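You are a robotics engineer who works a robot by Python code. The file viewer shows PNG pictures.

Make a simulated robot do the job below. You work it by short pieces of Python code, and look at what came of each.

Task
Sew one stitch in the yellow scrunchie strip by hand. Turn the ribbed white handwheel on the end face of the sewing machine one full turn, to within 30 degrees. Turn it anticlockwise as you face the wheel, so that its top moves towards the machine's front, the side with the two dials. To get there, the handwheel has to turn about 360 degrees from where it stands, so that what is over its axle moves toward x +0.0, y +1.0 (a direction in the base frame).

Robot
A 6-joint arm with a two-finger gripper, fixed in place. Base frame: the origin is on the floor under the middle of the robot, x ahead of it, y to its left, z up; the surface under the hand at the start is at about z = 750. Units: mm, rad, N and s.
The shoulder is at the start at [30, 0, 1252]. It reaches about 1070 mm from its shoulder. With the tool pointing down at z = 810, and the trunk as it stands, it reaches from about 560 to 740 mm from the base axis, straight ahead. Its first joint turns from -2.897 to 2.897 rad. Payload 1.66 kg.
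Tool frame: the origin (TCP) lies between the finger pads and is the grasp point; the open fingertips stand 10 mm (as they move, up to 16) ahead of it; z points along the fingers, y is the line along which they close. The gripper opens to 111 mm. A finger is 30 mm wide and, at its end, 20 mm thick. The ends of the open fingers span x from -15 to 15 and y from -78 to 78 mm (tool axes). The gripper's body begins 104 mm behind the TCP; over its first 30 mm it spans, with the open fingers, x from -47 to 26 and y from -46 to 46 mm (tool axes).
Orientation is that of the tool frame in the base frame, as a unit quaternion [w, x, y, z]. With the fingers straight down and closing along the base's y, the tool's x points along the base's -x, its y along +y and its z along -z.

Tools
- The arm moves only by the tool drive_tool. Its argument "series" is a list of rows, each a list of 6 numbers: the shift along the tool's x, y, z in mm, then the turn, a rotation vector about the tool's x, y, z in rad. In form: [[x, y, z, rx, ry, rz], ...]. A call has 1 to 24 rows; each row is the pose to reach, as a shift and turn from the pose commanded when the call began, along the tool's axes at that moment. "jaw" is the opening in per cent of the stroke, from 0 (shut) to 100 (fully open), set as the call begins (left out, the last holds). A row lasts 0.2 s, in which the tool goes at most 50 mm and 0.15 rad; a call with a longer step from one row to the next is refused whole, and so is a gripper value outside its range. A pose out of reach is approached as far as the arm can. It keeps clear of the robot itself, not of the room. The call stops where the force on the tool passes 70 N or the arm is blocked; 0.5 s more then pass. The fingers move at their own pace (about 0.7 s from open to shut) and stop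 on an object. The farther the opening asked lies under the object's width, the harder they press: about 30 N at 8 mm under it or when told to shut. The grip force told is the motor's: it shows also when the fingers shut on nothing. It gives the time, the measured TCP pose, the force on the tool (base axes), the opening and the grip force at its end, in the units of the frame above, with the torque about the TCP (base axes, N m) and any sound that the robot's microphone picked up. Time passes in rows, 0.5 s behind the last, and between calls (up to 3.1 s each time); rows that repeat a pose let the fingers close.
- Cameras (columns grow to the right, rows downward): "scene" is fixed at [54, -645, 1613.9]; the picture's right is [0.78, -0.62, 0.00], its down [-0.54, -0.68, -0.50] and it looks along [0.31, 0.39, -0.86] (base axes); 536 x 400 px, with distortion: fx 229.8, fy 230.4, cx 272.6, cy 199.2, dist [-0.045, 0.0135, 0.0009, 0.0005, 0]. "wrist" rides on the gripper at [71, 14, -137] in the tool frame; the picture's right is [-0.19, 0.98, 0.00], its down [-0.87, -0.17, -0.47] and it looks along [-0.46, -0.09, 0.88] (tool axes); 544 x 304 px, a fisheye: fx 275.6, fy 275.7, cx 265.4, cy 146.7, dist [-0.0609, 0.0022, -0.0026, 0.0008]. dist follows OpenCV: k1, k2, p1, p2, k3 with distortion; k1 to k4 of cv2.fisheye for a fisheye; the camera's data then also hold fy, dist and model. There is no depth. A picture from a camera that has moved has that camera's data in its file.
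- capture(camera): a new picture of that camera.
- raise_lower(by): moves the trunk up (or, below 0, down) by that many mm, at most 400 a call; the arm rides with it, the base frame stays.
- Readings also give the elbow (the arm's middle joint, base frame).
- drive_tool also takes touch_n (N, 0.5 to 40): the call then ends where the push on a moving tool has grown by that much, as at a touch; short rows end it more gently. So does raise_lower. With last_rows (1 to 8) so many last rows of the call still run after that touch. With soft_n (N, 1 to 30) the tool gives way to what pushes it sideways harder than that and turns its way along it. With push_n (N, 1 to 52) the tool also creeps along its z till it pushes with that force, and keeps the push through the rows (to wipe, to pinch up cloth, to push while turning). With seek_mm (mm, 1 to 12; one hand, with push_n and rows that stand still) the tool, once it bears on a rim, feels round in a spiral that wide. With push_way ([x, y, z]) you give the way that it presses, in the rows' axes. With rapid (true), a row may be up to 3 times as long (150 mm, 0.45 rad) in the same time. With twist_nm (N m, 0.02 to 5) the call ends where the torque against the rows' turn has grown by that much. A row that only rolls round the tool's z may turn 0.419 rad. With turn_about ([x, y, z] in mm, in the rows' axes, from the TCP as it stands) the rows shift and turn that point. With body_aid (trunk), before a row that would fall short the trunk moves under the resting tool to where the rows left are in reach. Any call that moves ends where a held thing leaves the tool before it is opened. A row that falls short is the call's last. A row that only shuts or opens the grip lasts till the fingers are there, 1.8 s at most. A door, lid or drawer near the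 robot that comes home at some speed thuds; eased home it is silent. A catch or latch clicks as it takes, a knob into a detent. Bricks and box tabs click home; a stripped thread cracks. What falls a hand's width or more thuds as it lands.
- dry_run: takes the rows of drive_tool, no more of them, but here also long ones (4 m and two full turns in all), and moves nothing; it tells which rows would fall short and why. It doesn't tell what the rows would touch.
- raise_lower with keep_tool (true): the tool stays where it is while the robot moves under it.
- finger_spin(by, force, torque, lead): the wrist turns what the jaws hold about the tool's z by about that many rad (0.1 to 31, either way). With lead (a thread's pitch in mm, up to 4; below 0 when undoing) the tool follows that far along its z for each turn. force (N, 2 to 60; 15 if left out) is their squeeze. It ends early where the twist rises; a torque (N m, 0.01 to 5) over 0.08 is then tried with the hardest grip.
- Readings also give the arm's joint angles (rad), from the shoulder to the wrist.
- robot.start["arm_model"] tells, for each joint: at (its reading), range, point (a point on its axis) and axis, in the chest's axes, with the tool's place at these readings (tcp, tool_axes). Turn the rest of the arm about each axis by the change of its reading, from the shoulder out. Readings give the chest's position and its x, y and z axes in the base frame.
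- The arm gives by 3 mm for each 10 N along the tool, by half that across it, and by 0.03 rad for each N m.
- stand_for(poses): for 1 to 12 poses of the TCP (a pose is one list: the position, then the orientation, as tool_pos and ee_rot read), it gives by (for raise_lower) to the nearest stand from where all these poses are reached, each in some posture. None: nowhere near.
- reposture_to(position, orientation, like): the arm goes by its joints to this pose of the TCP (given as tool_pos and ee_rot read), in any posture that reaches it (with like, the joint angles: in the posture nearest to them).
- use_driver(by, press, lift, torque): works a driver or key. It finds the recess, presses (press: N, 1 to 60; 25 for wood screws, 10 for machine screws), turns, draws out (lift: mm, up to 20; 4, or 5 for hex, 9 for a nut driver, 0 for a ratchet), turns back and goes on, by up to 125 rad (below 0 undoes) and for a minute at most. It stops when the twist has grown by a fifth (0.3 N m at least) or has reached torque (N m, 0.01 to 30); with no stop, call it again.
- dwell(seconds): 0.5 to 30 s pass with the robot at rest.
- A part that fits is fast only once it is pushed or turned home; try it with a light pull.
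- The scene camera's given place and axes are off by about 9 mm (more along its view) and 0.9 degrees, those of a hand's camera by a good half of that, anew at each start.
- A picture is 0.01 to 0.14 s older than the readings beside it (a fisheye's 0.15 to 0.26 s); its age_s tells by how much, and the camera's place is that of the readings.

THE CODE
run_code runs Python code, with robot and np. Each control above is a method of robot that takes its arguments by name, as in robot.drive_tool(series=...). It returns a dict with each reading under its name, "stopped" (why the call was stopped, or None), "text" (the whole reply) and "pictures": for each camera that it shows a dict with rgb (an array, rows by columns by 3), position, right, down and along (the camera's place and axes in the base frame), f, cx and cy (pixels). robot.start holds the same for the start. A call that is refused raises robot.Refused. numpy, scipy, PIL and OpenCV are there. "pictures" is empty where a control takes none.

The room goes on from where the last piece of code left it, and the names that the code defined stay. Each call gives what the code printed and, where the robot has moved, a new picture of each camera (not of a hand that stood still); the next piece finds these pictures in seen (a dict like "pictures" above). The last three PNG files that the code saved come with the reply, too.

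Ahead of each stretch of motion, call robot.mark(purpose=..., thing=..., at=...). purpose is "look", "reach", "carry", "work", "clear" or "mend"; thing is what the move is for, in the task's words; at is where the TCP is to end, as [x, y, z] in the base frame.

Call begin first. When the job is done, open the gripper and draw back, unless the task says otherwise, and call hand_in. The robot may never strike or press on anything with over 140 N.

Request:
begin()

```text
The code runs in /workdir/runs/start0.
time: 0.0
tool_pos: [-179.2, -379.9, 1106.7]
ee_rot: [0.0, 0.0, 1.0, -0.001]
ft_force: [-0.4, 0.6, -0.3]
moment: [0.01, -0.02, 0.0]
opening: 111.0
gripper_force: 0.1
joint angles: [2.073, 0.272, 0.0, 2.403, 0.0, 1.571, -2.073]
elbow: [-18.1, -87.0, 1611.2]
trunk travel left (down, up): [-250.0, 340.0]
chest position: [0.2, -0.5, 1251.7]
chest axes: [[1.0, -0.0004, 0.0], [0.0004, 1.0, 0.0], [0.0, 0.0, 1.0]]
at 0 s; pictures: scene, wrist
```

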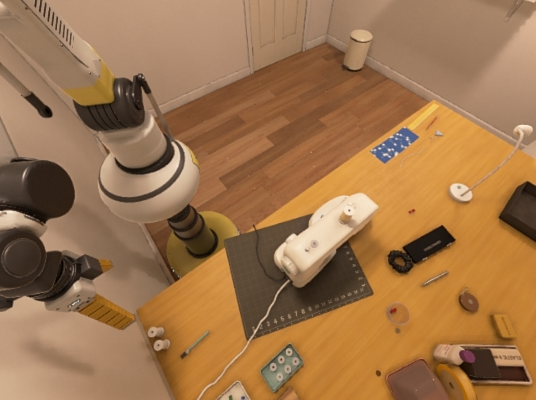

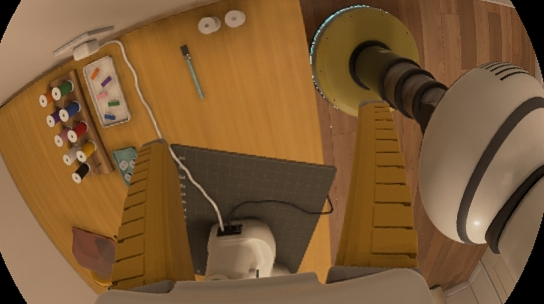

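```python
from PIL import Image
import json
s=robot.start
for k,v in s.items():
    if k!='pictures': print(k, v)
for c,p in s['pictures'].items():
    print(c,{k:v for k,v in p.items() if k!='rgb'})
def up(rgb,name,box=None,sc=3):
    im=Image.fromarray(np.asarray(rgb).astype(np.uint8))
    if box: im=im.crop(box)
    im=im.resize((int(im.width*sc),int(im.height*sc)),Image.BICUBIC); im.save(name)
up(s['pictures']['scene']['rgb'],'a.png',(240,170,400,320),7)
up(s['pictures']['wrist']['rgb'],'b.png',None,2.5)
up(s['pictures']['scene']['rgb'],'c.png',None,2.5)
```

```text
stopped None
text time: 0.0
tool_pos: [-179.2, -379.9, 1106.7]
ee_rot: [0.0, 0.0, 1.0, -0.001]
ft_force: [-0.4, 0.6, -0.3]
moment: [0.01, -0.02, 0.0]
opening: 111.0
gripper_force: 0.1
joint angles: [2.073, 0.272, 0.0, 2.403, 0.0, 1.571, -2.073]
elbow: [-18.1, -87.0, 1611.2]
trunk travel left (down, up): [-250.0, 340.0]
chest position: [0.2, -0.5, 1251.7]
chest axes: [[1.0, -0.0004, 0.0], [0.0004, 1.0, 0.0], [0.0, 0.0, 1.0]]
time 0.0
tool_pos [-179.2, -379.9, 1106.7]
ee_rot [0.0, 0.0, 1.0, -0.001]
ft_force [-0.4, 0.6, -0.3]
moment [0.01, -0.02, 0.0]
opening 111.0
gripper_force 0.1
joint angles [2.073, 0.272, 0.0, 2.403, 0.0, 1.571, -2.073]
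elbow [-18.1, -87.0, 1611.2]
trunk travel left (down, up) [-250.0, 340.0]
chest position [0.2, -0.5, 1251.7]
chest axes [[1.0, -0.0004, 0.0], [0.0004, 1.0, 0.0], [0.0, 0.0, 1.0]]
arm_model {'at': [2.0738, 0.27227, 0.0, 2.40402, -0.00017, 1.5708, -2.07328], 'range': [[-2.86234, 2.86234], [-0.90757, 1.46608], [0.0, 0.0], [0.48869, 2.9147], [-2.86234, 2.86234], [-2.00713, 2.00713], [-3.00197, 3.00197]], 'point': [[30.0, 0.0, -167.5], [30.0, 0.0, 0.0], [15.4, -26.5, 108.2], [-18.5, -88.2, 360.6], [-130.6, -291.8, 104.8], [-178.8, -379.4, 104.8], [-178.8, -379.4, 39.8]], 'axis': [[0.0, 0.0, -1.0], [0.0, 0.0, 0.0], [0.0, 0.0, 0.0], [0.0, 0.0, 0.0], [-0.4821, -0.8761, 0.0], [0.8761, -0.4821, -0.0001], [-0.0001, 0.0, -1.0]], 'slides': [False, False, False, False, False, False, False], 'tcp': [-178.8, -379.4, -145.0], 'tool_axes': [[-1.0, 0.0005, 0.0001], [0.0005, 1.0, 0.0], [-0.0001, 0.0, -1.0]]}
scene {'position': array([  54. , -645. , 1613.9]), 'right': array([ 0.7831, -0.6219,  0.    ]), 'down': array([-0.5376, -0.677 , -0.5026]), 'along': array([ 0.3125,  0.3936, -0.8645]), 'f': 229.8, 'cx': 272.6, 'cy': 199.2, 'fy': 230.4, 'dist': array([-0.045 ,  0.0135,  0.0009,  0.0005,  0.    ]), 'model': 'radial', 'age_s': 0.102}
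wrist {'position': array([-250.8, -365.1, 1245.7]), 'right': array([1.902e-01, 9.817e-01, 2.000e-04]), 'down': array([ 0.8655, -0.1677,  0.472 ]), 'along': array([ 0.4634, -0.0896, -0.8816]), 'f': 275.6, 'cx': 265.4, 'cy': 146.7, 'fy': 275.7, 'dist': array([-0.0609,  0.0022, -0.0026,  0.0008]), 'model': 'fisheye', 'age_s': 0.223}
at 0 s; pictures: a.png, b.png, c.png
```

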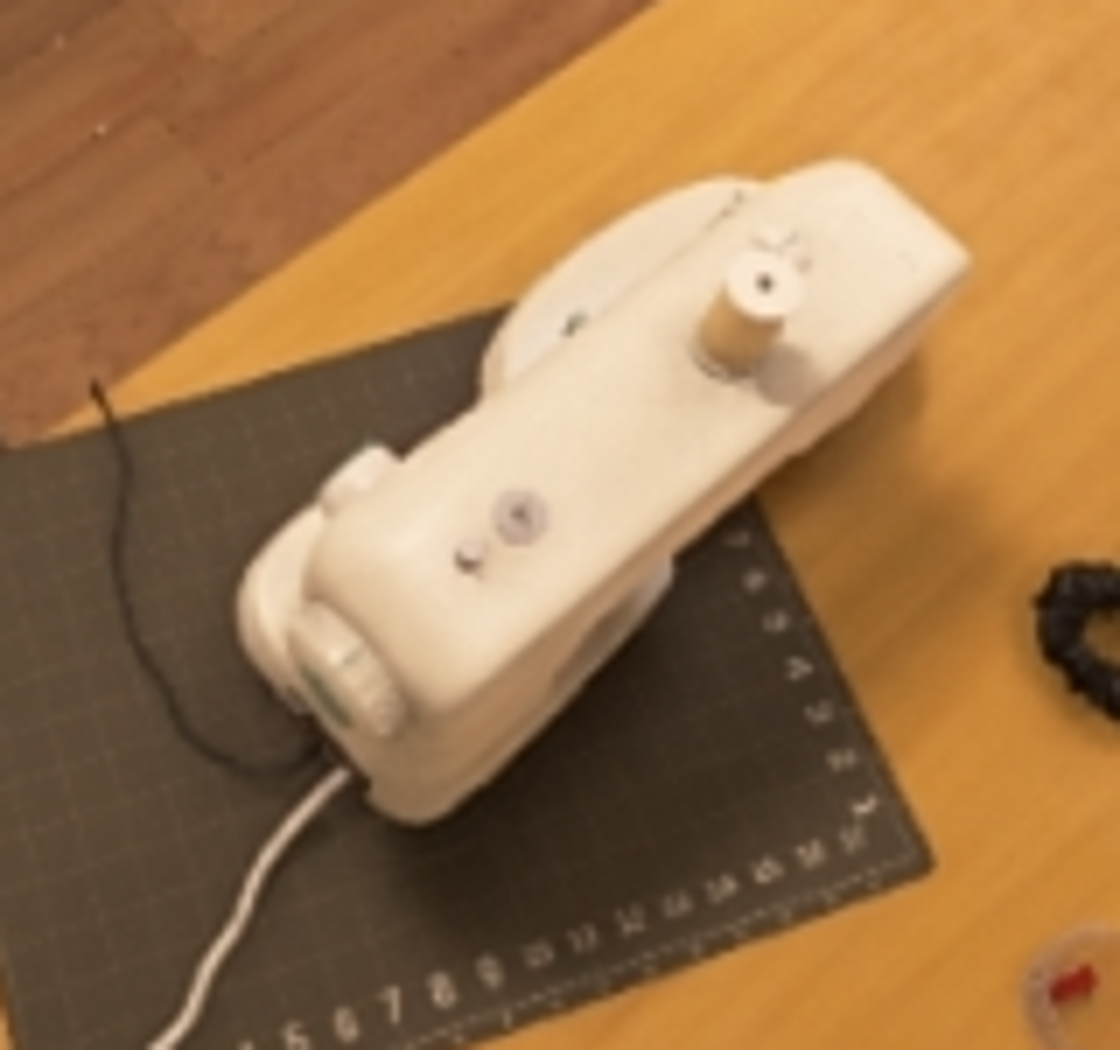

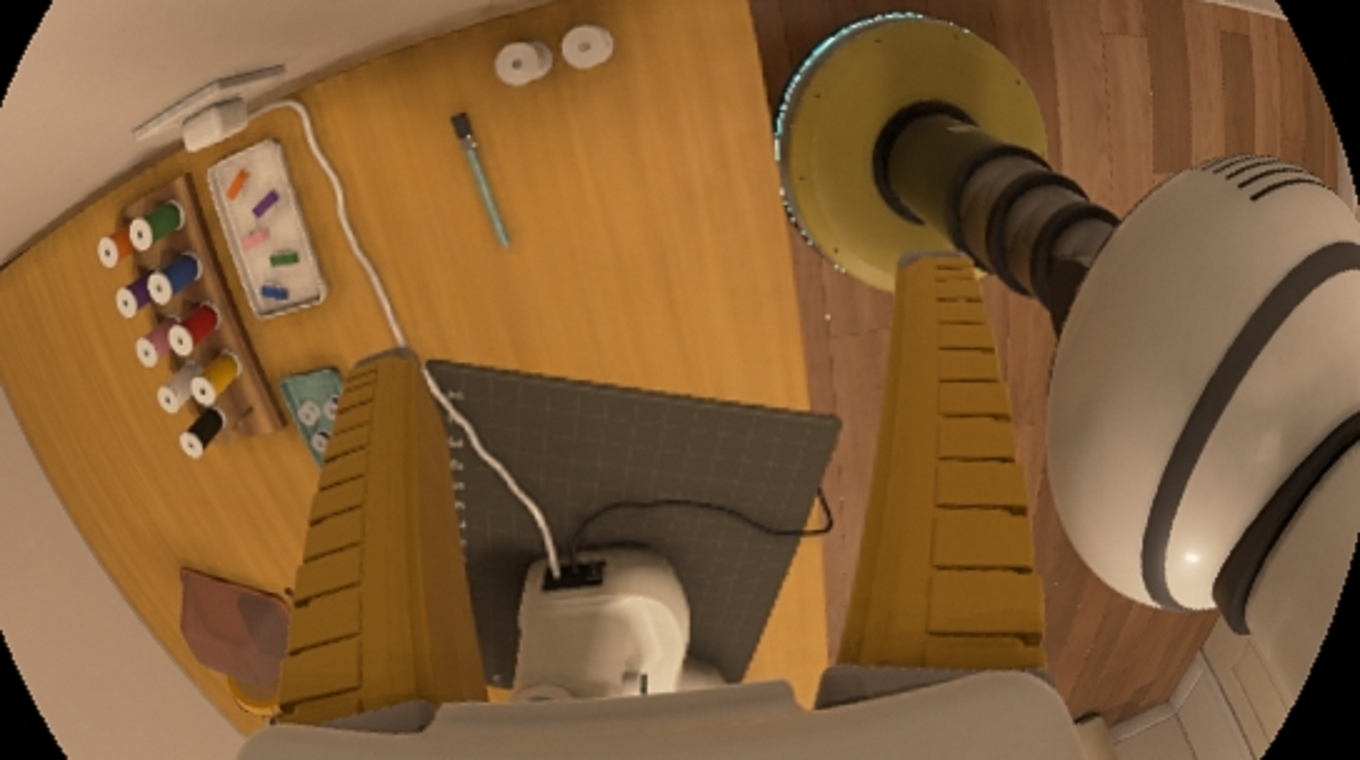

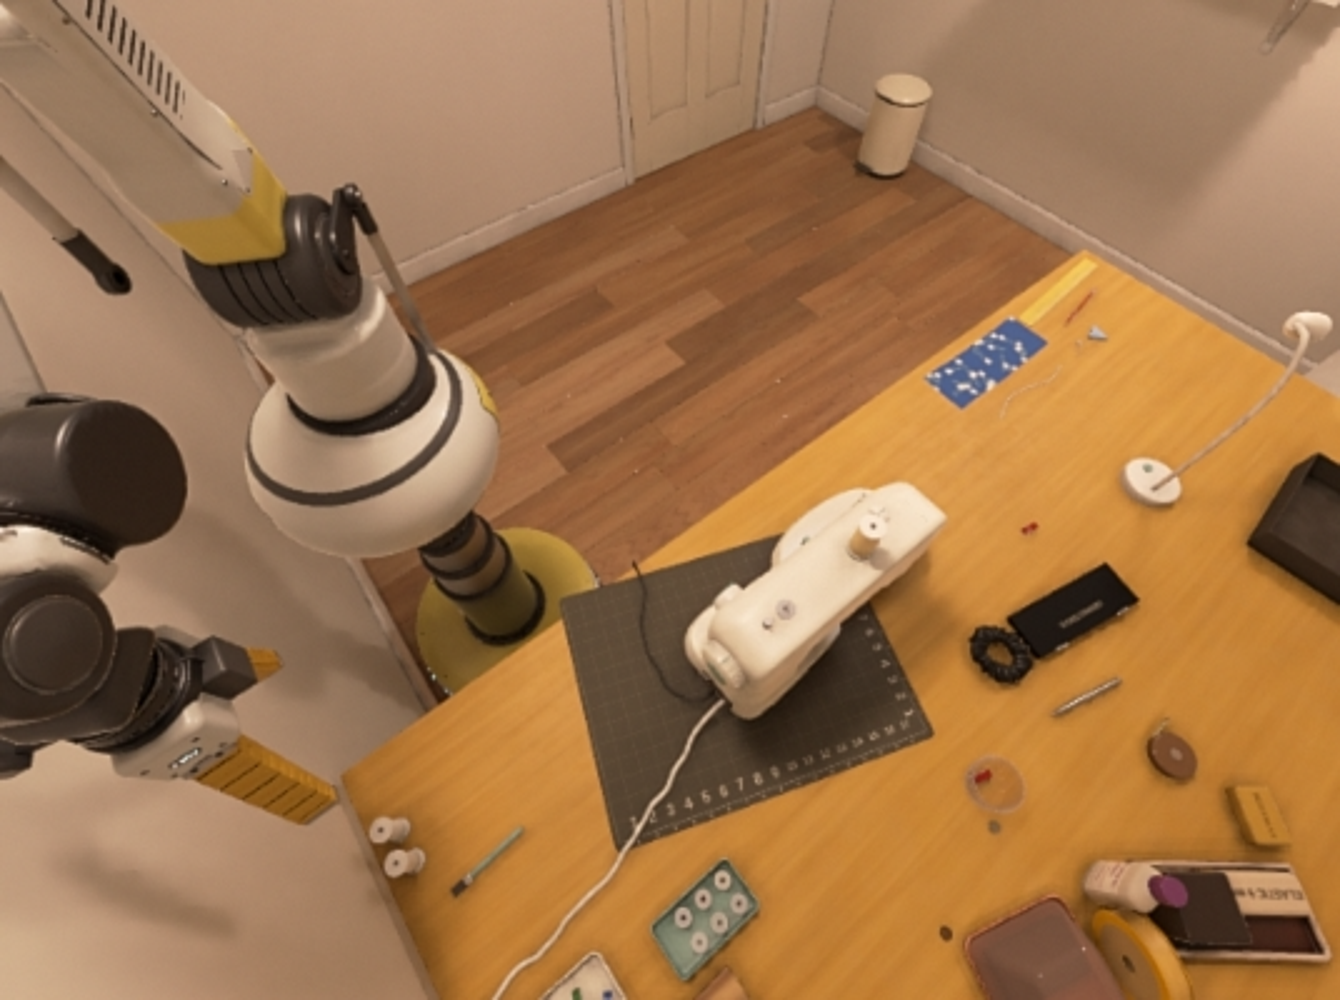

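```python
import cv2
from scipy.spatial.transform import Rotation as Rot
def Kof(p): return np.array([[p['f'],0,p['cx']],[0,p['fy'],p['cy']],[0,0,1.]])
def Rof(p): return np.stack([p['right'],p['down'],p['along']],1)
def ray(p,uv):
    pt=np.array([[uv]],float)
    if p['model']=='fisheye': n=cv2.fisheye.undistortPoints(pt,Kof(p),np.array(p['dist'],float))[0,0]
    else: n=cv2.undistortPoints(pt,Kof(p),np.array(p['dist'],float))[0,0]
    d=Rof(p)@np.array([n[0],n[1],1.]); return d/np.linalg.norm(d)
def proj(p,X):
    X=np.atleast_2d(np.array(X,float)); c=(X-p['position'])@Rof(p)
    if p['model']=='fisheye': o,_=cv2.fisheye.projectPoints(c[None],np.zeros(3),np.zeros(3),Kof(p),np.array(p['dist'],float))
    else: o,_=cv2.projectPoints(c,np.zeros(3),np.zeros(3),Kof(p),np.array(p['dist'],float))
    return o.reshape(-1,2)
def onz(p,uv,z):
    d=ray(p,uv); return p['position']+d*(z-p['position'][2])/d[2]
def tri(*obs):
    A=np.zeros((3,3));b=np.zeros(3)
    for p,uv in obs:
        d=ray(p,uv);M=np.eye(3)-np.outer(d,d);A+=M;b+=M@p['position']
    X=np.linalg.solve(A,b)
    return X,[np.round(proj(p,X)[0]-uv,1) for p,uv in obs]
S0=s['pictures']['scene'];W0=s['pictures']['wrist']
np.set_printoptions(precision=2,suppress=True)
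def c2(u,v): return ((u+.5)/2.5-.5,(v+.5)/2.5-.5)
def a2(u,v): return (240+(u+.5)/7-.5,170+(v+.5)/7-.5)
print('mat corner1',tri((S0,c2(560,600)),(W0,c2(840,418))))
print('mat corner2',tri((S0,c2(617,850)),(W0,c2(426,360))))
print('pen',tri((S0,c2(522,829)),(W0,c2(507,246))))
print('spool',tri((S0,c2(382,830)),(W0,c2(587,46))))
print('cable',tri((S0,a2(350,770)),(W0,c2(556,575))))
for nm,uv in dict(tblcorner=c2(342,775),tbl2=c2(1085,251),tblwall=c2(440,1000)).items(): print(nm,onz(S0,uv,750))
for z in (900,930,960,990,1020): print(z,'wheel',onz(S0,a2(325,690),z), 'top',onz(S0,a2(440,700),z),onz(S0,a2(970,262),z))
for u in [(370,810),(430,820),(240,600)]: print(onz(S0,a2(*u),760))
up(W0['rgb'],'b.png',(180,200,320,304),8)
up(S0['rgb'],'a.png',(265,235,325,295),16)
```

```text
mat corner1 (array([ 100.3 , -269.98,  733.25]), [array([0.1, 0.3]), array([0.4, 0.2])])
mat corner2 (array([ -30.65, -613.31,  744.24]), [array([-0.2,  1.4]), array([1.6, 0.9])])
pen (array([-114.52, -514.24,  744.74]), [array([-0.1,  0.6]), array([0.8, 0.5])])
spool (array([-250.16, -413.36,  786.86]), [array([-0.5,  1.4]), array([1.9, 1.2])])
cable (array([ 199.32, -557.76,  779.14]), [array([0. , 0.4]), array([0.5, 0.2])])
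tblcorner [-276.84 -303.71  750.  ]
tbl2 [1550.82 -314.53  750.  ]
tblwall [-281.24 -607.25  750.  ]
900 wheel [ 192.44 -536.72  900.  ] top [ 229.   -571.41  900.  ] [ 585.99 -578.12  900.  ]
930 wheel [ 186.62 -541.27  930.  ] top [ 221.65 -574.5   930.  ] [ 563.63 -580.93  930.  ]
960 wheel [ 180.8  -545.82  960.  ] top [ 214.3  -577.59  960.  ] [ 541.28 -583.74  960.  ]
990 wheel [ 174.99 -550.37  990.  ] top [ 206.94 -580.68  990.  ] [ 518.92 -586.55  990.  ]
1020 wheel [ 169.17 -554.92 1020.  ] top [ 199.59 -583.78 1020.  ] [ 496.57 -589.36 1020.  ]
[ 198.68 -575.77  760.  ]
[ 219.23 -598.37  760.  ]
[ 214.6  -450.29  760.  ]
at 0 s; pictures: b.png, a.png
```

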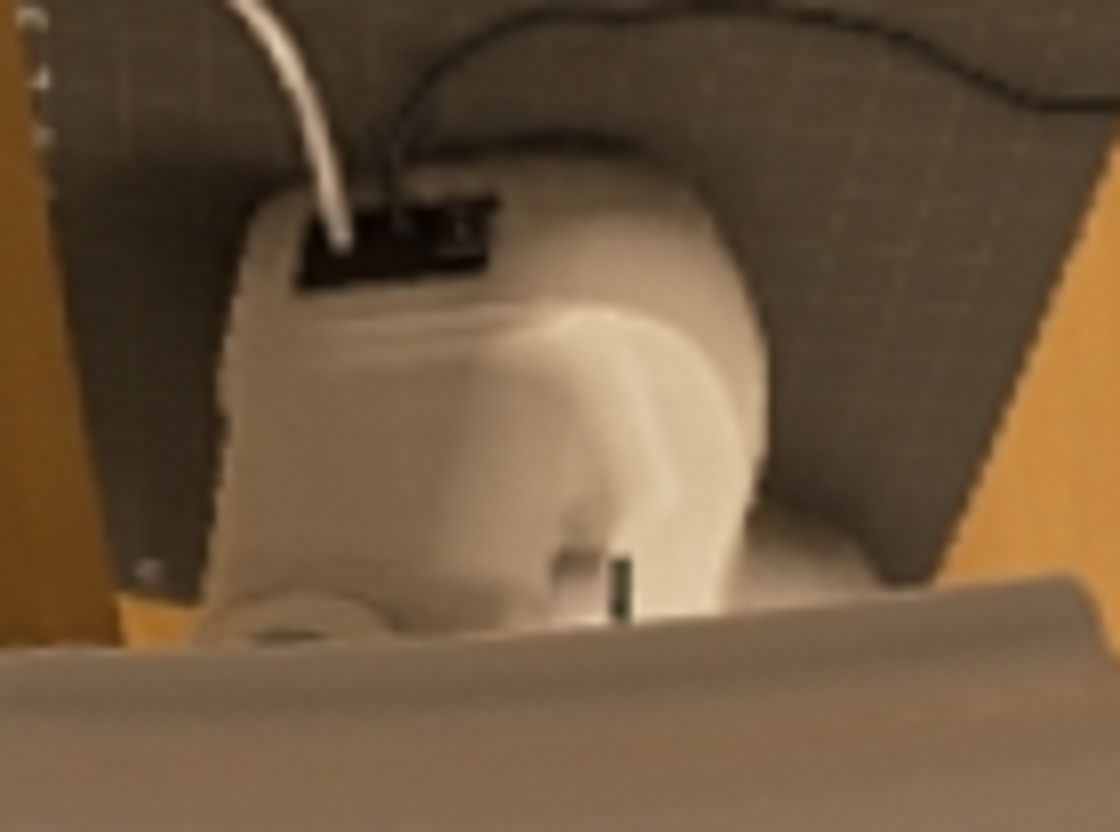

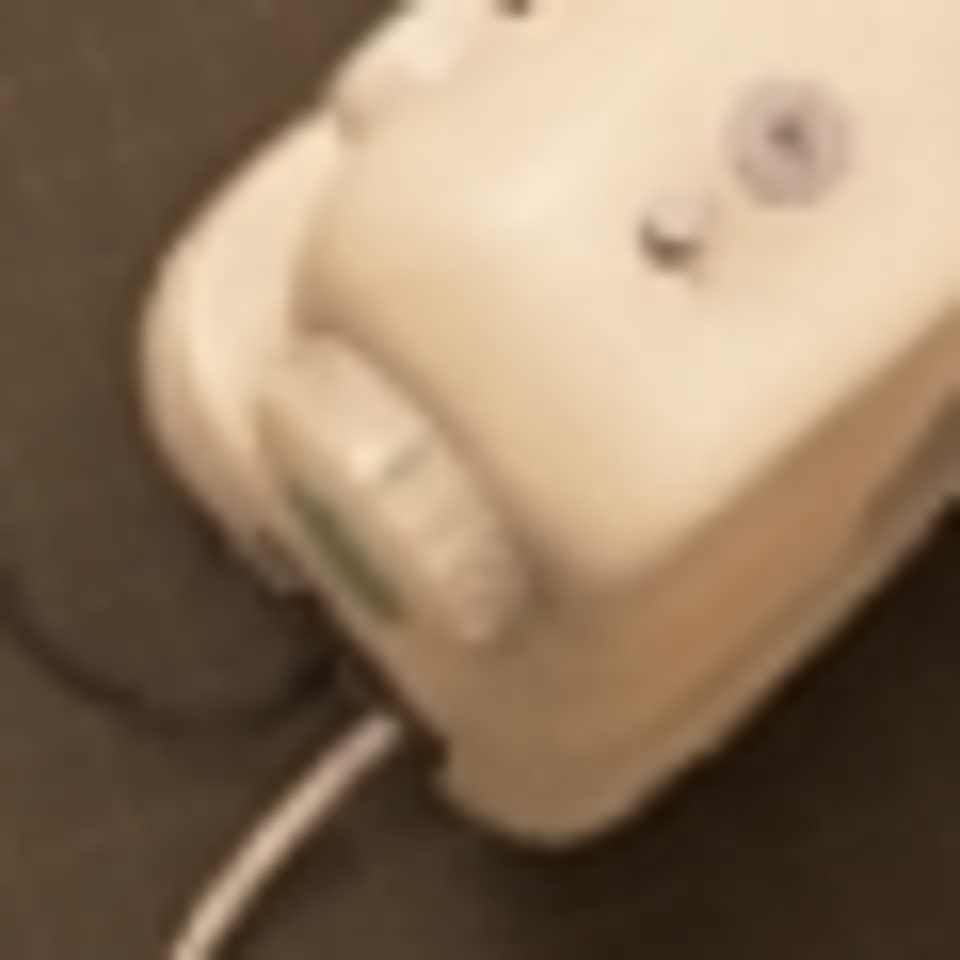

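```python
def onx(p,uv,x):
    d=ray(p,uv); return p['position']+d*(x-p['position'][0])/d[0]
def s16(u,v): return (265+(u+.5)/16-.5,235+(v+.5)/16-.5)
def w8(u,v): return (180+(u+.5)/8-.5,200+(v+.5)/8-.5)
for x in (170,180,190): print(x,'hub bottom',onx(W0,w8(290,632),x),'wheel bottom',onx(W0,w8(290,592),x), 'hub ctr scene',onx(S0,s16(340,552),x))
for uv in [c2(0,268),c2(180,150),c2(330,70),c2(545,3)]: print('wall',onz(W0,uv,745))
def q2R(q): return Rot.from_quat([q[1],q[2],q[3],q[0]])
def R2q(R): q=R.as_quat(); return [float(q[3]),float(q[0]),float(q[1]),float(q[2])]
# tool z=+x ; roll 0 = camera (tool x) up
Rb=Rot.from_matrix(np.array([[0,0,1],[0,-1,0],[1,0,0]]).T)
print(Rb.as_matrix(),np.linalg.det(Rb.as_matrix()))
def Rr(a): return Rb*Rot.from_rotvec([0,0,a])
poses=[[*p,*R2q(Rr(a))] for p in ([80,-545,950],[185,-545,950]) for a in (0,-1.57,-3.14)]
r=robot.stand_for(poses=poses); print(r['text'] if isinstance(r,dict) else r)
```

```text
170 hub bottom [ 170.   -543.69  947.76] wheel bottom [ 170.   -545.23  935.03] hub ctr scene [ 170.   -554.17 1005.8 ]
180 hub bottom [ 180.   -547.94  940.68] wheel bottom [ 180.   -549.51  927.64] hub ctr scene [ 180.   -546.34  953.37]
190 hub bottom [ 190.   -552.18  933.6 ] wheel bottom [ 190.   -553.79  920.26] hub ctr scene [ 190.   -538.51  900.95]
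wall [ -290.75 -1222.02   745.  ]
wall [-288.72 -801.95  745.  ]
wall [-295.95 -622.17  745.  ]
wall [-293.1  -443.42  745.  ]
[[ 0.  0.  1.]
 [ 0. -1.  0.]
 [ 1.  0.  0.]] 0.9999999999999993
by: -100.0
at 0 s; pictures: scene, wrist
```

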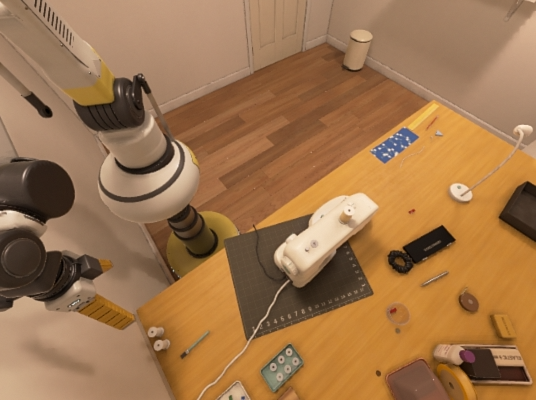

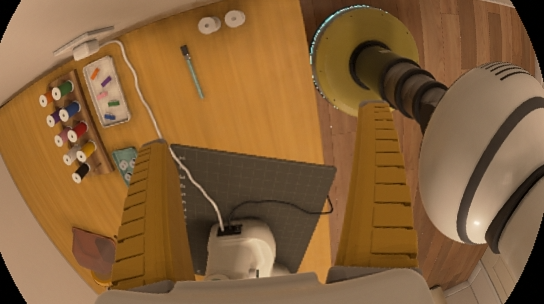

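```python
robot.mark(purpose="reach",thing="ribbed white handwheel",at=[95,-547,957])
r=robot.raise_lower(by=-120); print(r['text'])
cur_p=np.array(r['tool_pos'],float); cur_R=q2R(r['ee_rot'])
def rows_for(poses,p0,R0):
    out=[]
    for p,R in poses:
        out.append([*map(float,R0.inv().apply(np.array(p)-p0)),*map(float,(R0.inv()*R).as_rotvec())])
    return out
def steps(poses,p0,R0):
    m=[];pp,RR=p0,R0
    for p,R in poses:
        m.append((np.linalg.norm(np.array(p)-pp),(RR.inv()*R).magnitude()));pp,RR=np.array(p),R
    return np.max(m,0)
def ease(n,k=2):
    w=np.array([min(1,(i+1)/(k+1),(n-i)/(k+1)) for i in range(n)]); return np.cumsum(w)/w.sum()
w0=cur_p-250*cur_R.apply([0,0,1]); w1=np.array([95-250,-547,957.])
path=[]
for t in ease(20):
    R=Rot.from_rotvec([0,-np.pi/2*t,0])*cur_R*Rot.from_rotvec([0,0,np.pi/2*t])
    w=w0+(w1-w0)*t
    path.append((w+250*R.apply([0,0,1]),R))
print(steps(path,cur_p,cur_R),path[-1][0],path[-1][1].as_matrix())
rows=rows_for(path,cur_p,cur_R)
print(robot.dry_run(series=rows)['text'])
```

```text
time: 2.0
tool_pos: [-178.0, -380.3, 987.4]
ee_rot: [0.0, 0.001, 1.0, -0.001]
ft_force: [-0.6, 1.2, -0.1]
moment: [-0.01, -0.01, -0.01]
opening: 111.0
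gripper_force: 0.0
joint angles: [2.075, 0.274, 0.0, 2.405, 0.0, 1.571, -2.073]
elbow: [-17.5, -90.7, 1494.0]
trunk travel left (down, up): [-130.0, 460.0]
chest position: [0.2, -0.3, 1132.4]
chest axes: [[1.0, 0.0, 0.0], [0.0, 1.0, 0.0001], [0.0, -0.0001, 1.0]]
[27.8   0.12] [  95.  -547.5  957. ] [[ 0. -0.  1.]
 [ 1. -0. -0.]
 [ 0.  1. -0.]]
every row is in reach
at 2 s; pictures: scene, wrist
```

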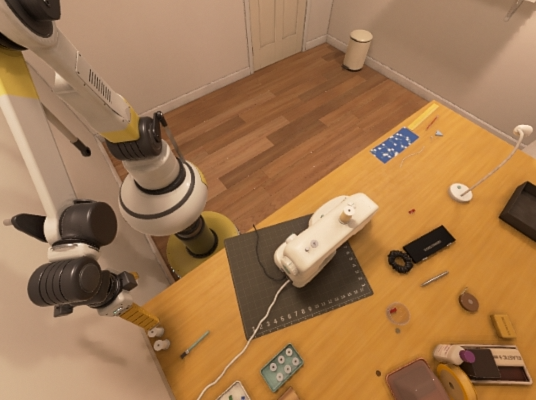

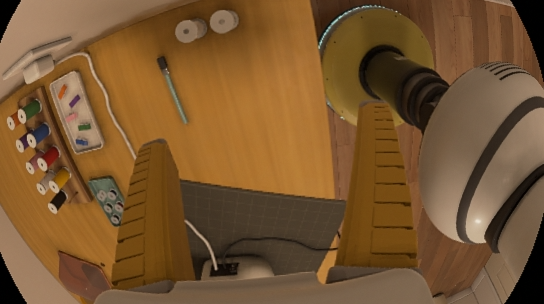

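```python
W1=seen['wrist'];S1=seen['scene']
r=robot.drive_tool(series=rows); print(r['text'])
cmd_p,cmd_R=path[-1]
W2=r['pictures']['wrist'];S2=r['pictures']['scene'];r2=r
up(W2['rgb'],'b.png',None,2.5)
```

```text
time: 6.4
tool_pos: [93.1, -546.0, 956.0]
ee_rot: [0.496, 0.502, 0.5, 0.502]
ft_force: [0.2, 0.5, 0.6]
moment: [0.0, 0.01, 0.06]
opening: 111.0
gripper_force: 0.1
joint angles: [1.897, 1.178, 0.0, 2.747, 1.567, 1.901, 0.007]
elbow: [-83.0, -326.4, 1276.6]
joints allow a turn about the tool's z of: [2.967, -2.967]
trunk travel left (down, up): [-130.0, 460.0]
chest position: [0.2, -0.2, 1132.3]
chest axes: [[1.0, 0.0, 0.0], [0.0, 1.0, 0.0], [0.0, 0.0, 1.0]]
Traceback (most recent call last):
  File "code5", line 5, in <module>
    W2=r['pictures']['wrist'];S2=r['pictures']['scene'];r2=r
       ~~~~~~~~~~~~~^^^^^^^^^
KeyError: 'wrist'
at 6 s; pictures: scene, wrist
```

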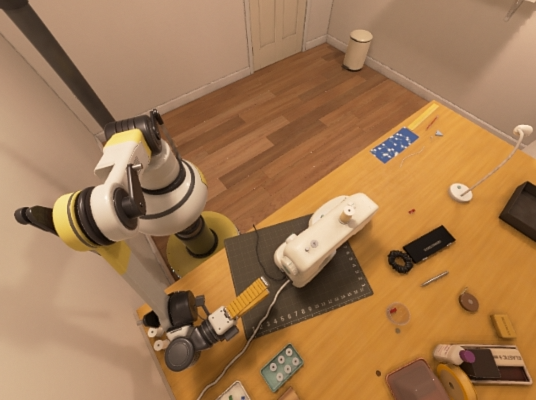

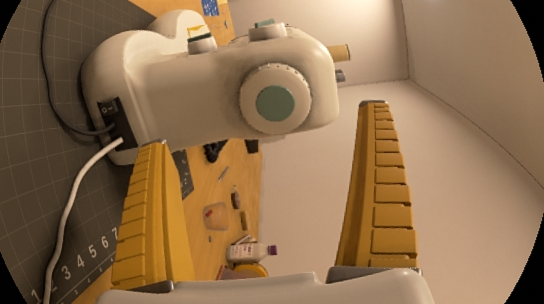

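```python
W2=seen['wrist'];S2=seen['scene'];r2=r
print({k:v for k,v in W2.items() if k!='rgb'})
up(W2['rgb'],'b.png',(220,40,340,150),9)
up(W2['rgb'],'a.png',(60,0,380,180),4)
```

```text
{'position': array([ -43.5, -476.3,  971.4]), 'right': array([ 0.  , -0.2 ,  0.98]), 'down': array([-0.47, -0.87, -0.17]), 'along': array([ 0.88, -0.46, -0.1 ]), 'f': 275.6, 'cx': 265.4, 'cy': 146.7, 'fy': 275.7, 'dist': array([-0.06,  0.  , -0.  ,  0.  ]), 'model': 'fisheye', 'age_s': 0.225}
at 6 s; pictures: b.png, a.png
```

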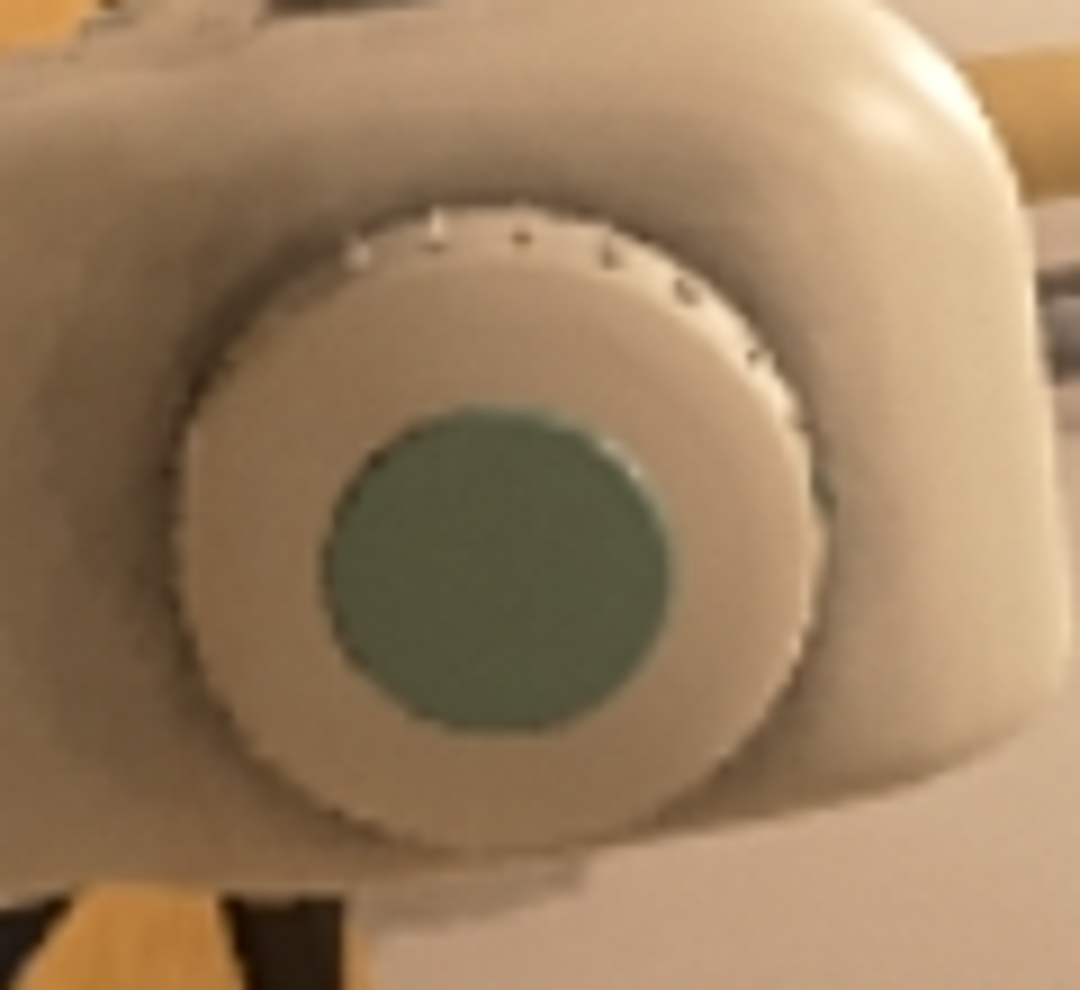

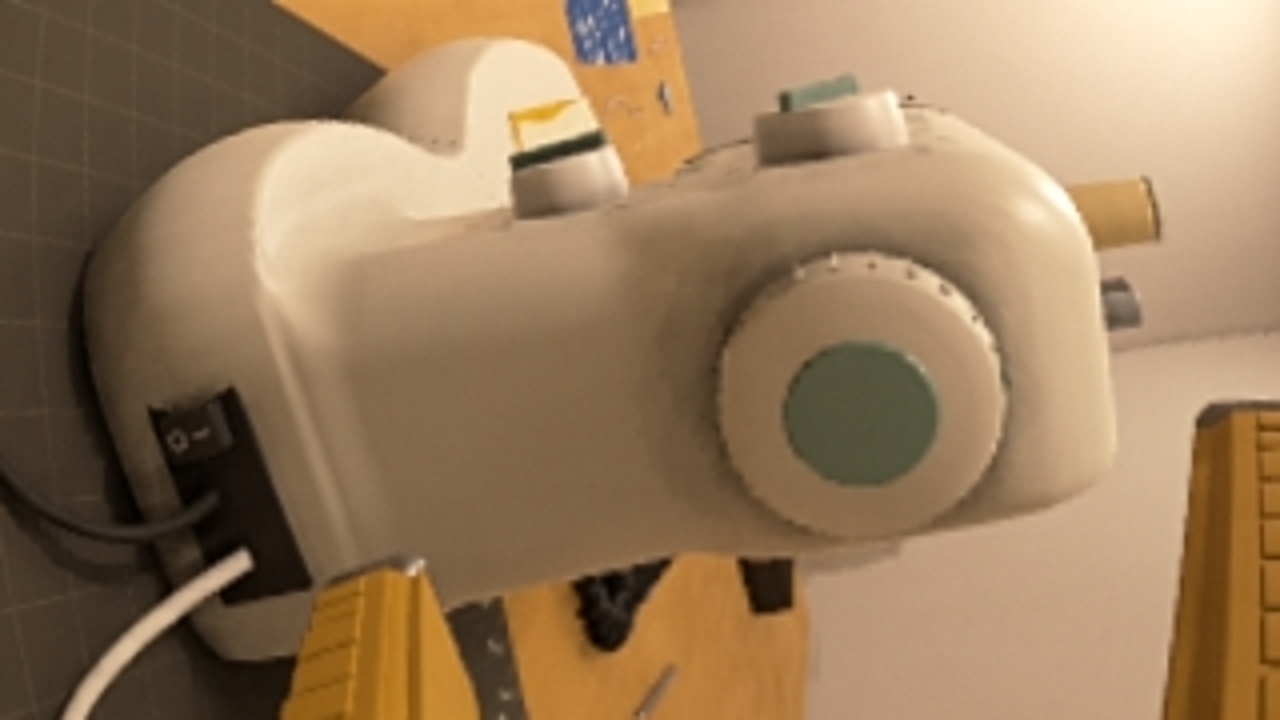

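```python
from scipy.optimize import least_squares
def hub_contour(p,guess,sc=6):
    rgb=np.asarray(p['rgb']).astype(np.float32)
    g=cv2.resize((rgb[...,0]-rgb[...,1]),None,fx=sc,fy=sc,interpolation=cv2.INTER_CUBIC)
    R_=cv2.resize(rgb[...,0],None,fx=sc,fy=sc,interpolation=cv2.INTER_CUBIC)
    gx,gy=(np.array(guess)+.5)*sc-.5
    pts=[]
    from scipy.ndimage import map_coordinates,gaussian_filter1d
    for a in np.linspace(0,2*np.pi,72,endpoint=False):
        rr=np.arange(8*sc,40*sc); xs=gx+rr*np.cos(a); ys=gy+rr*np.sin(a)
        v=map_coordinates(g,[ys,xs],order=1); v=gaussian_filter1d(v,3)
        i0=np.argmax(v>v[:12].mean()+16)
        w=gaussian_filter1d(map_coordinates(R_,[ys,xs],order=1),2,order=1)
        lo=max(0,i0-12); i=lo+np.argmax(w[lo:i0+12])
        pts.append(((xs[i]+.5)/sc-.5,(ys[i]+.5)/sc-.5))
    return np.array(pts)
def fitc(P):
    f=lambda q:np.hypot(P[:,0]-q[0],P[:,1]-q[1])-q[2]
    o=least_squares(f,[*P.mean(0),15],loss='soft_l1',f_scale=.2); return o.x,np.std(f(o.x))
H2=hub_contour(W2,(274.7,103))
for x in (170,180,190):
    P=np.array([onx(W2,uv,x)[1:] for uv in H2]); print(x,fitc(P))
hc=H2.mean(0);print(hc)
print(tri((W2,hc),(S0,s16(340,552))))
def a4(u,v): return (60+(u+.5)/4-.5,(v+.5)/4-.5)
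print('plug',tri((W2,a4(248,560)),(W0,w8(342,245)),(S0,s16(392,722))))
print('plug',tri((W2,a4(248,560)),(W0,w8(342,245))))
print('blackplug',tri((W2,a4(215,497)),(W0,w8(400,225))))
print('panel corners',tri((W2,a4(230,387)),(W0,w8(488,272))),tri((W2,a4(311,588)),(W0,w8(296,294))))
def b9(u,v): return (220+(u+.5)/9-.5,40+(v+.5)/9-.5)
print('mark',tri((W2,b9(822,490)),(S0,s16(405,462))))
for uv in [(175,560),(825,540),(497,853),(497,260),(500,205)]: print(uv,onx(W2,b9(*uv),182))
```

```text
170 (array([-549.33,  963.53,   15.84]), np.float64(0.2594925275826272))
180 (array([-552.75,  963.17,   16.59]), np.float64(0.27165689264841186))
190 (array([-556.17,  962.8 ,   17.33]), np.float64(0.28382167884588944))
[274.59 103.07]
(array([ 177.36, -549.62,  963.77]), [array([ 0.1, -2.1]), array([0.2, 0.6])])
plug (array([ 195.1 , -557.8 ,  790.16]), [array([-3.5, -1.6]), array([-0.7,  1.8]), array([-0.1,  0.5])])
plug (array([ 164.25, -546.58,  816.46]), [array([-1.5, -2.8]), array([-1.3,  0.2])])
blackplug (array([ 159.06, -527.97,  817.24]), [array([-2.2, -2.6]), array([-1.3,  0.6])])
panel corners (array([ 185.69, -509.35,  813.68]), [array([-2.2, -1.9]), array([-1.1,  0.7])]) (array([ 171.72, -560.71,  826.46]), [array([-0.9, -2.3]), array([-1.1,  0. ])])
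mark (array([ 189.03, -550.54,  996.73]), [array([ 0.1, -2.7]), array([0.3, 0.9])])
(175, 560) [ 182.   -545.7   933.36]
(825, 540) [ 182.   -555.78  995.1 ]
(497, 853) [ 182.   -582.49  957.82]
(497, 260) [ 182.   -522.9   969.19]
(500, 205) [ 182.   -517.78  970.47]
at 6 s; pictures: none, as the robot has not moved
```

```python
from scipy.spatial.transform import Slerp
def go(p,R,n,**kw):
    global cmd_p,cmd_R
    p=np.array(p,float); dv=(cmd_R.inv()*R).as_rotvec()
    path=[(cmd_p+(p-cmd_p)*t,cmd_R*Rot.from_rotvec(dv*t)) for t in ease(n,kw.pop('k',2))]
    r=robot.drive_tool(series=rows_for(path,cmd_p,cmd_R),**kw); print(r['text'])
    if not r['stopped']: cmd_p,cmd_R=p,R
    return r
robot.mark(purpose="reach",thing="ribbed white handwheel",at=[140,-551,963])
r3=go([141,-552,964],Rr(0),13,jaw=76)
```

```text
time: 9.4
tool_pos: [139.8, -552.2, 963.5]
ee_rot: [-0.002, 0.707, 0.0, 0.707]
ft_force: [0.5, -1.0, 0.7]
moment: [0.01, 0.03, -0.01]
opening: 83.8
gripper_force: 1.1
joint angles: [1.817, 1.155, 0.0, 2.763, 1.571, 1.822, 1.574]
elbow: [-54.9, -333.0, 1285.7]
joints allow a turn about the tool's z of: [1.396, -4.538]
trunk travel left (down, up): [-130.0, 460.0]
chest position: [0.2, -0.3, 1132.3]
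chest axes: [[1.0, 0.0, 0.0], [0.0, 1.0, 0.0001], [0.0, -0.0001, 1.0]]
at 9 s; pictures: scene, wrist
```

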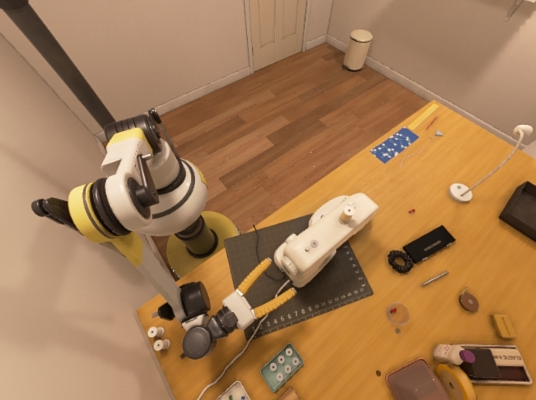

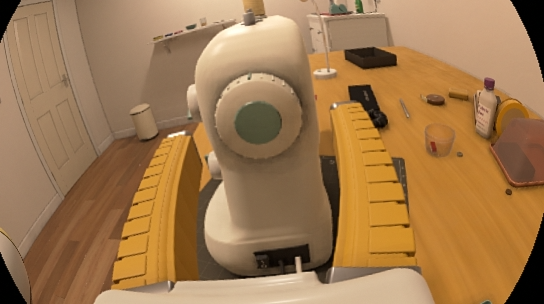

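```python
W3=seen['wrist'];S3=seen['scene']
np.set_printoptions(precision=3,suppress=True)
print({k:v for k,v in W3.items() if k!='rgb'})
up(W3['rgb'],'b.png',(200,55,320,175),9)
up(S3['rgb'],'a.png',(230,230,330,320),10)
up(W3['rgb'],'c.png',(140,0,400,304),4)
H3=hub_contour(W3,(258,122))
for x in (170,175,180,185,190):
    print(x,[fitc(np.array([onx(W,uv,x)[1:] for uv in H])) for W,H in ((W2,H2),(W3,H3))])
```

```text
{'position': array([   2.1, -566.7, 1034.8]), 'right': array([ 0.004, -0.981, -0.192]), 'down': array([-0.473,  0.168, -0.865]), 'along': array([ 0.881,  0.094, -0.463]), 'f': 275.6, 'cx': 265.4, 'cy': 146.7, 'fy': 275.7, 'dist': array([-0.061,  0.002, -0.003,  0.001]), 'model': 'fisheye', 'age_s': 0.236}
170 [(array([-549.33 ,  963.534,   15.844]), np.float64(0.2594925275826272)), (array([-547.303,  964.883,   15.663]), np.float64(0.3159819266998091))]
175 [(array([-551.04 ,  963.35 ,   16.216]), np.float64(0.26557465531575697)), (array([-546.725,  962.802,   16.131]), np.float64(0.32550077633356306))]
180 [(array([-552.751,  963.165,   16.588]), np.float64(0.27165689264841186)), (array([-546.147,  960.721,   16.598]), np.float64(0.33502275469297965))]
185 [(array([-554.461,  962.981,   16.96 ]), np.float64(0.27773923514987514)), (array([-545.568,  958.64 ,   17.066]), np.float64(0.34454765287388983))]
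190 [(array([-556.171,  962.796,   17.331]), np.float64(0.28382167884588944)), (array([-544.99 ,  956.559,   17.533]), np.float64(0.3540751752015732))]
at 9 s; pictures: b.png, a.png, c.png
```

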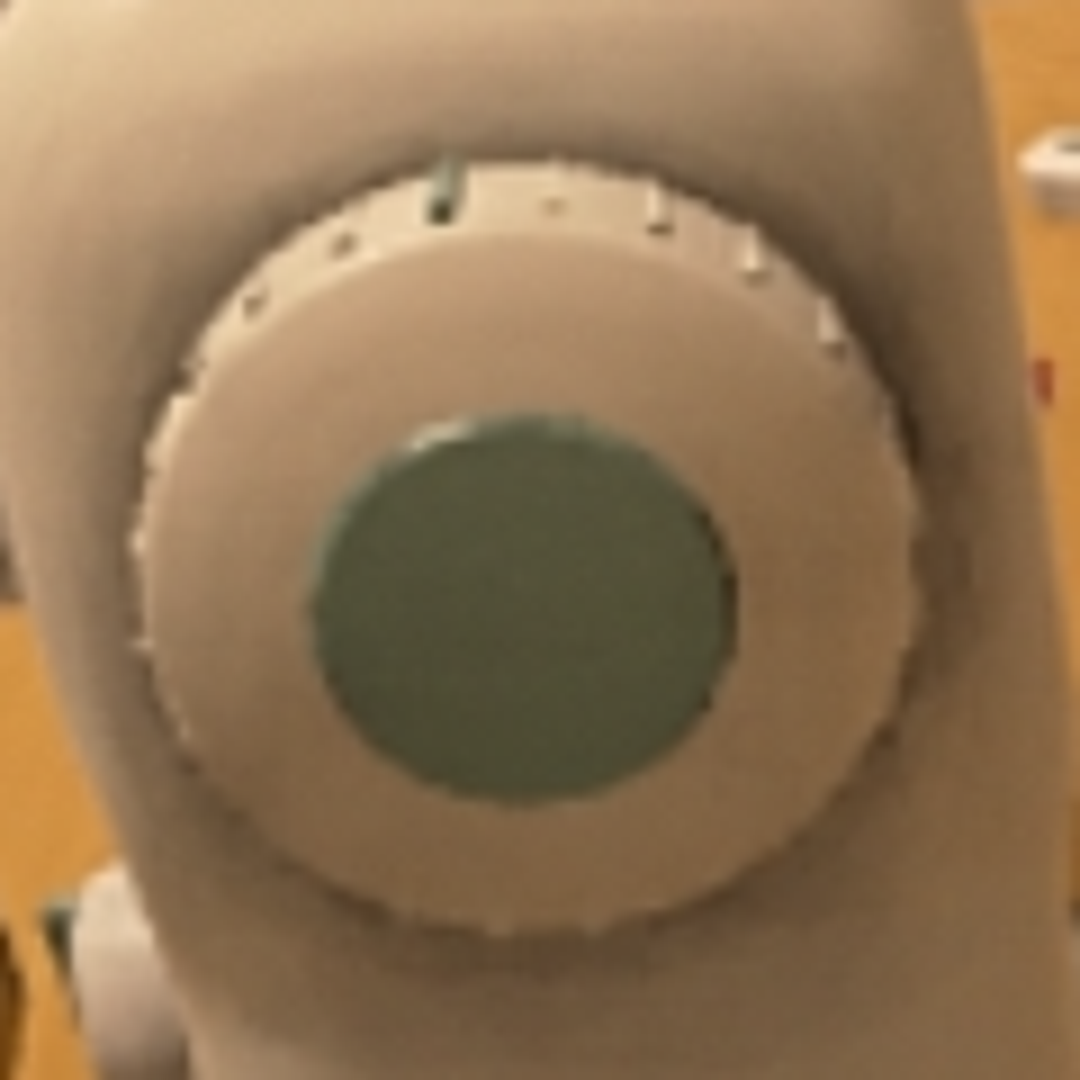

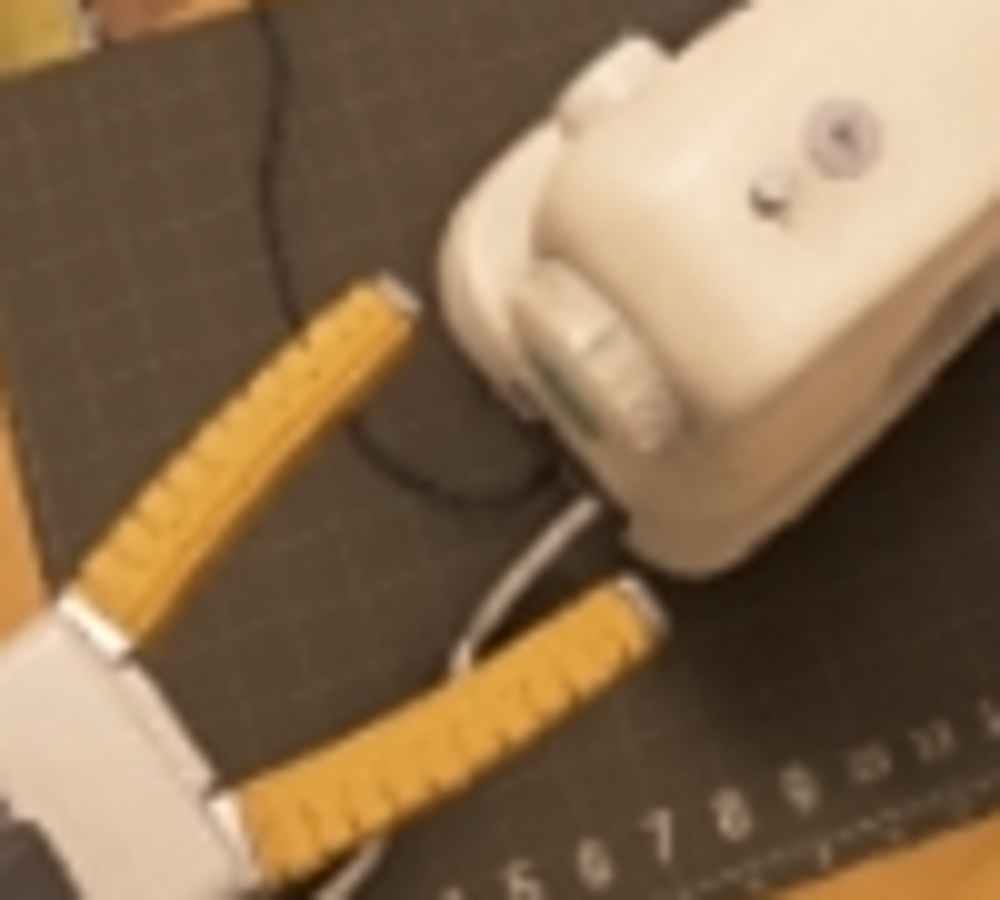

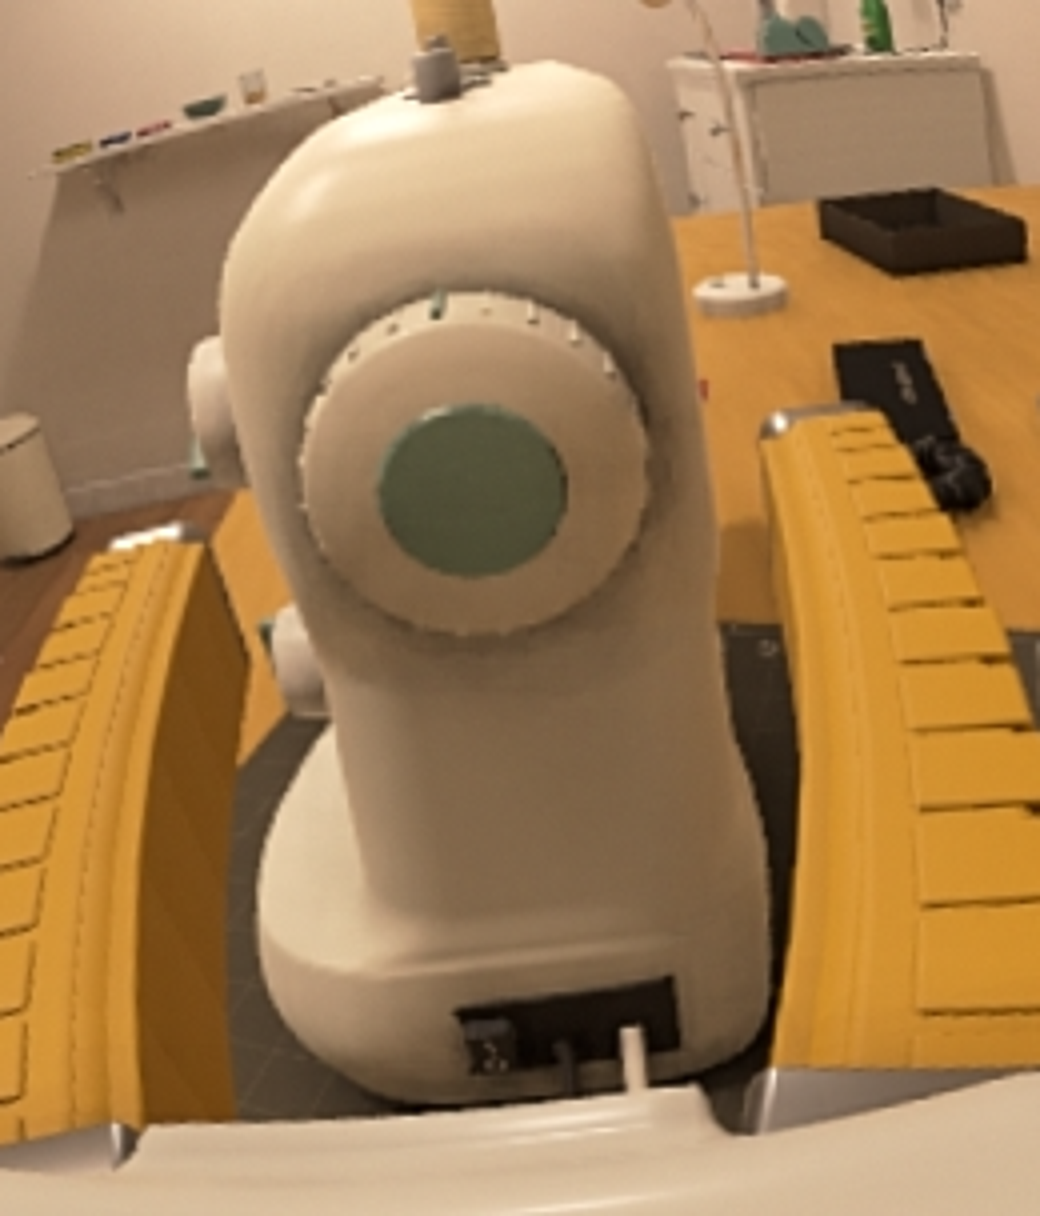

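```python
from PIL import ImageDraw
def tile(items,name,sc=10,half=24,cols=3):
    n=len(items);rows_=(n+cols-1)//cols;T=2*half*sc
    out=Image.new('RGB',(cols*T,rows_*T))
    for i,(p,(u,v)) in enumerate(items):
        a=np.asarray(p['rgb']).astype(np.float32)/255
        im=Image.fromarray((a**0.65*255).astype(np.uint8)).crop((u-half,v-half,u+half,v+half)).resize((T,T),Image.BICUBIC)
        d=ImageDraw.Draw(im)
        for k in range(-half,half):
            if (u+k)%10==0: x=(k+half+.5)*sc; d.line([x,0,x,8],fill='cyan'); d.text((x+2,8),str(u+k),fill='cyan')
            if (v+k)%10==0: y=(k+half+.5)*sc; d.line([0,y,8,y],fill='cyan'); d.text((10,y-5),str(v+k),fill='cyan')
        out.paste(im,((i%cols)*T,(i//cols)*T))
    out.save(name)
tile([(W0,(230,230)),(W1,(226,268)),(W2,(116,122)),(W3,(282,258))],'a.png',sc=9,half=36,cols=2)
tile([(W2,(153,150)),(W2,(373,110)),(W3,(178,142)),(W3,(345,110))],'b.png',sc=12,half=24,cols=2)
up(W3['rgb'],'c.png',None,2.5)
```

```text
at 9 s; pictures: a.png, b.png, c.png
```

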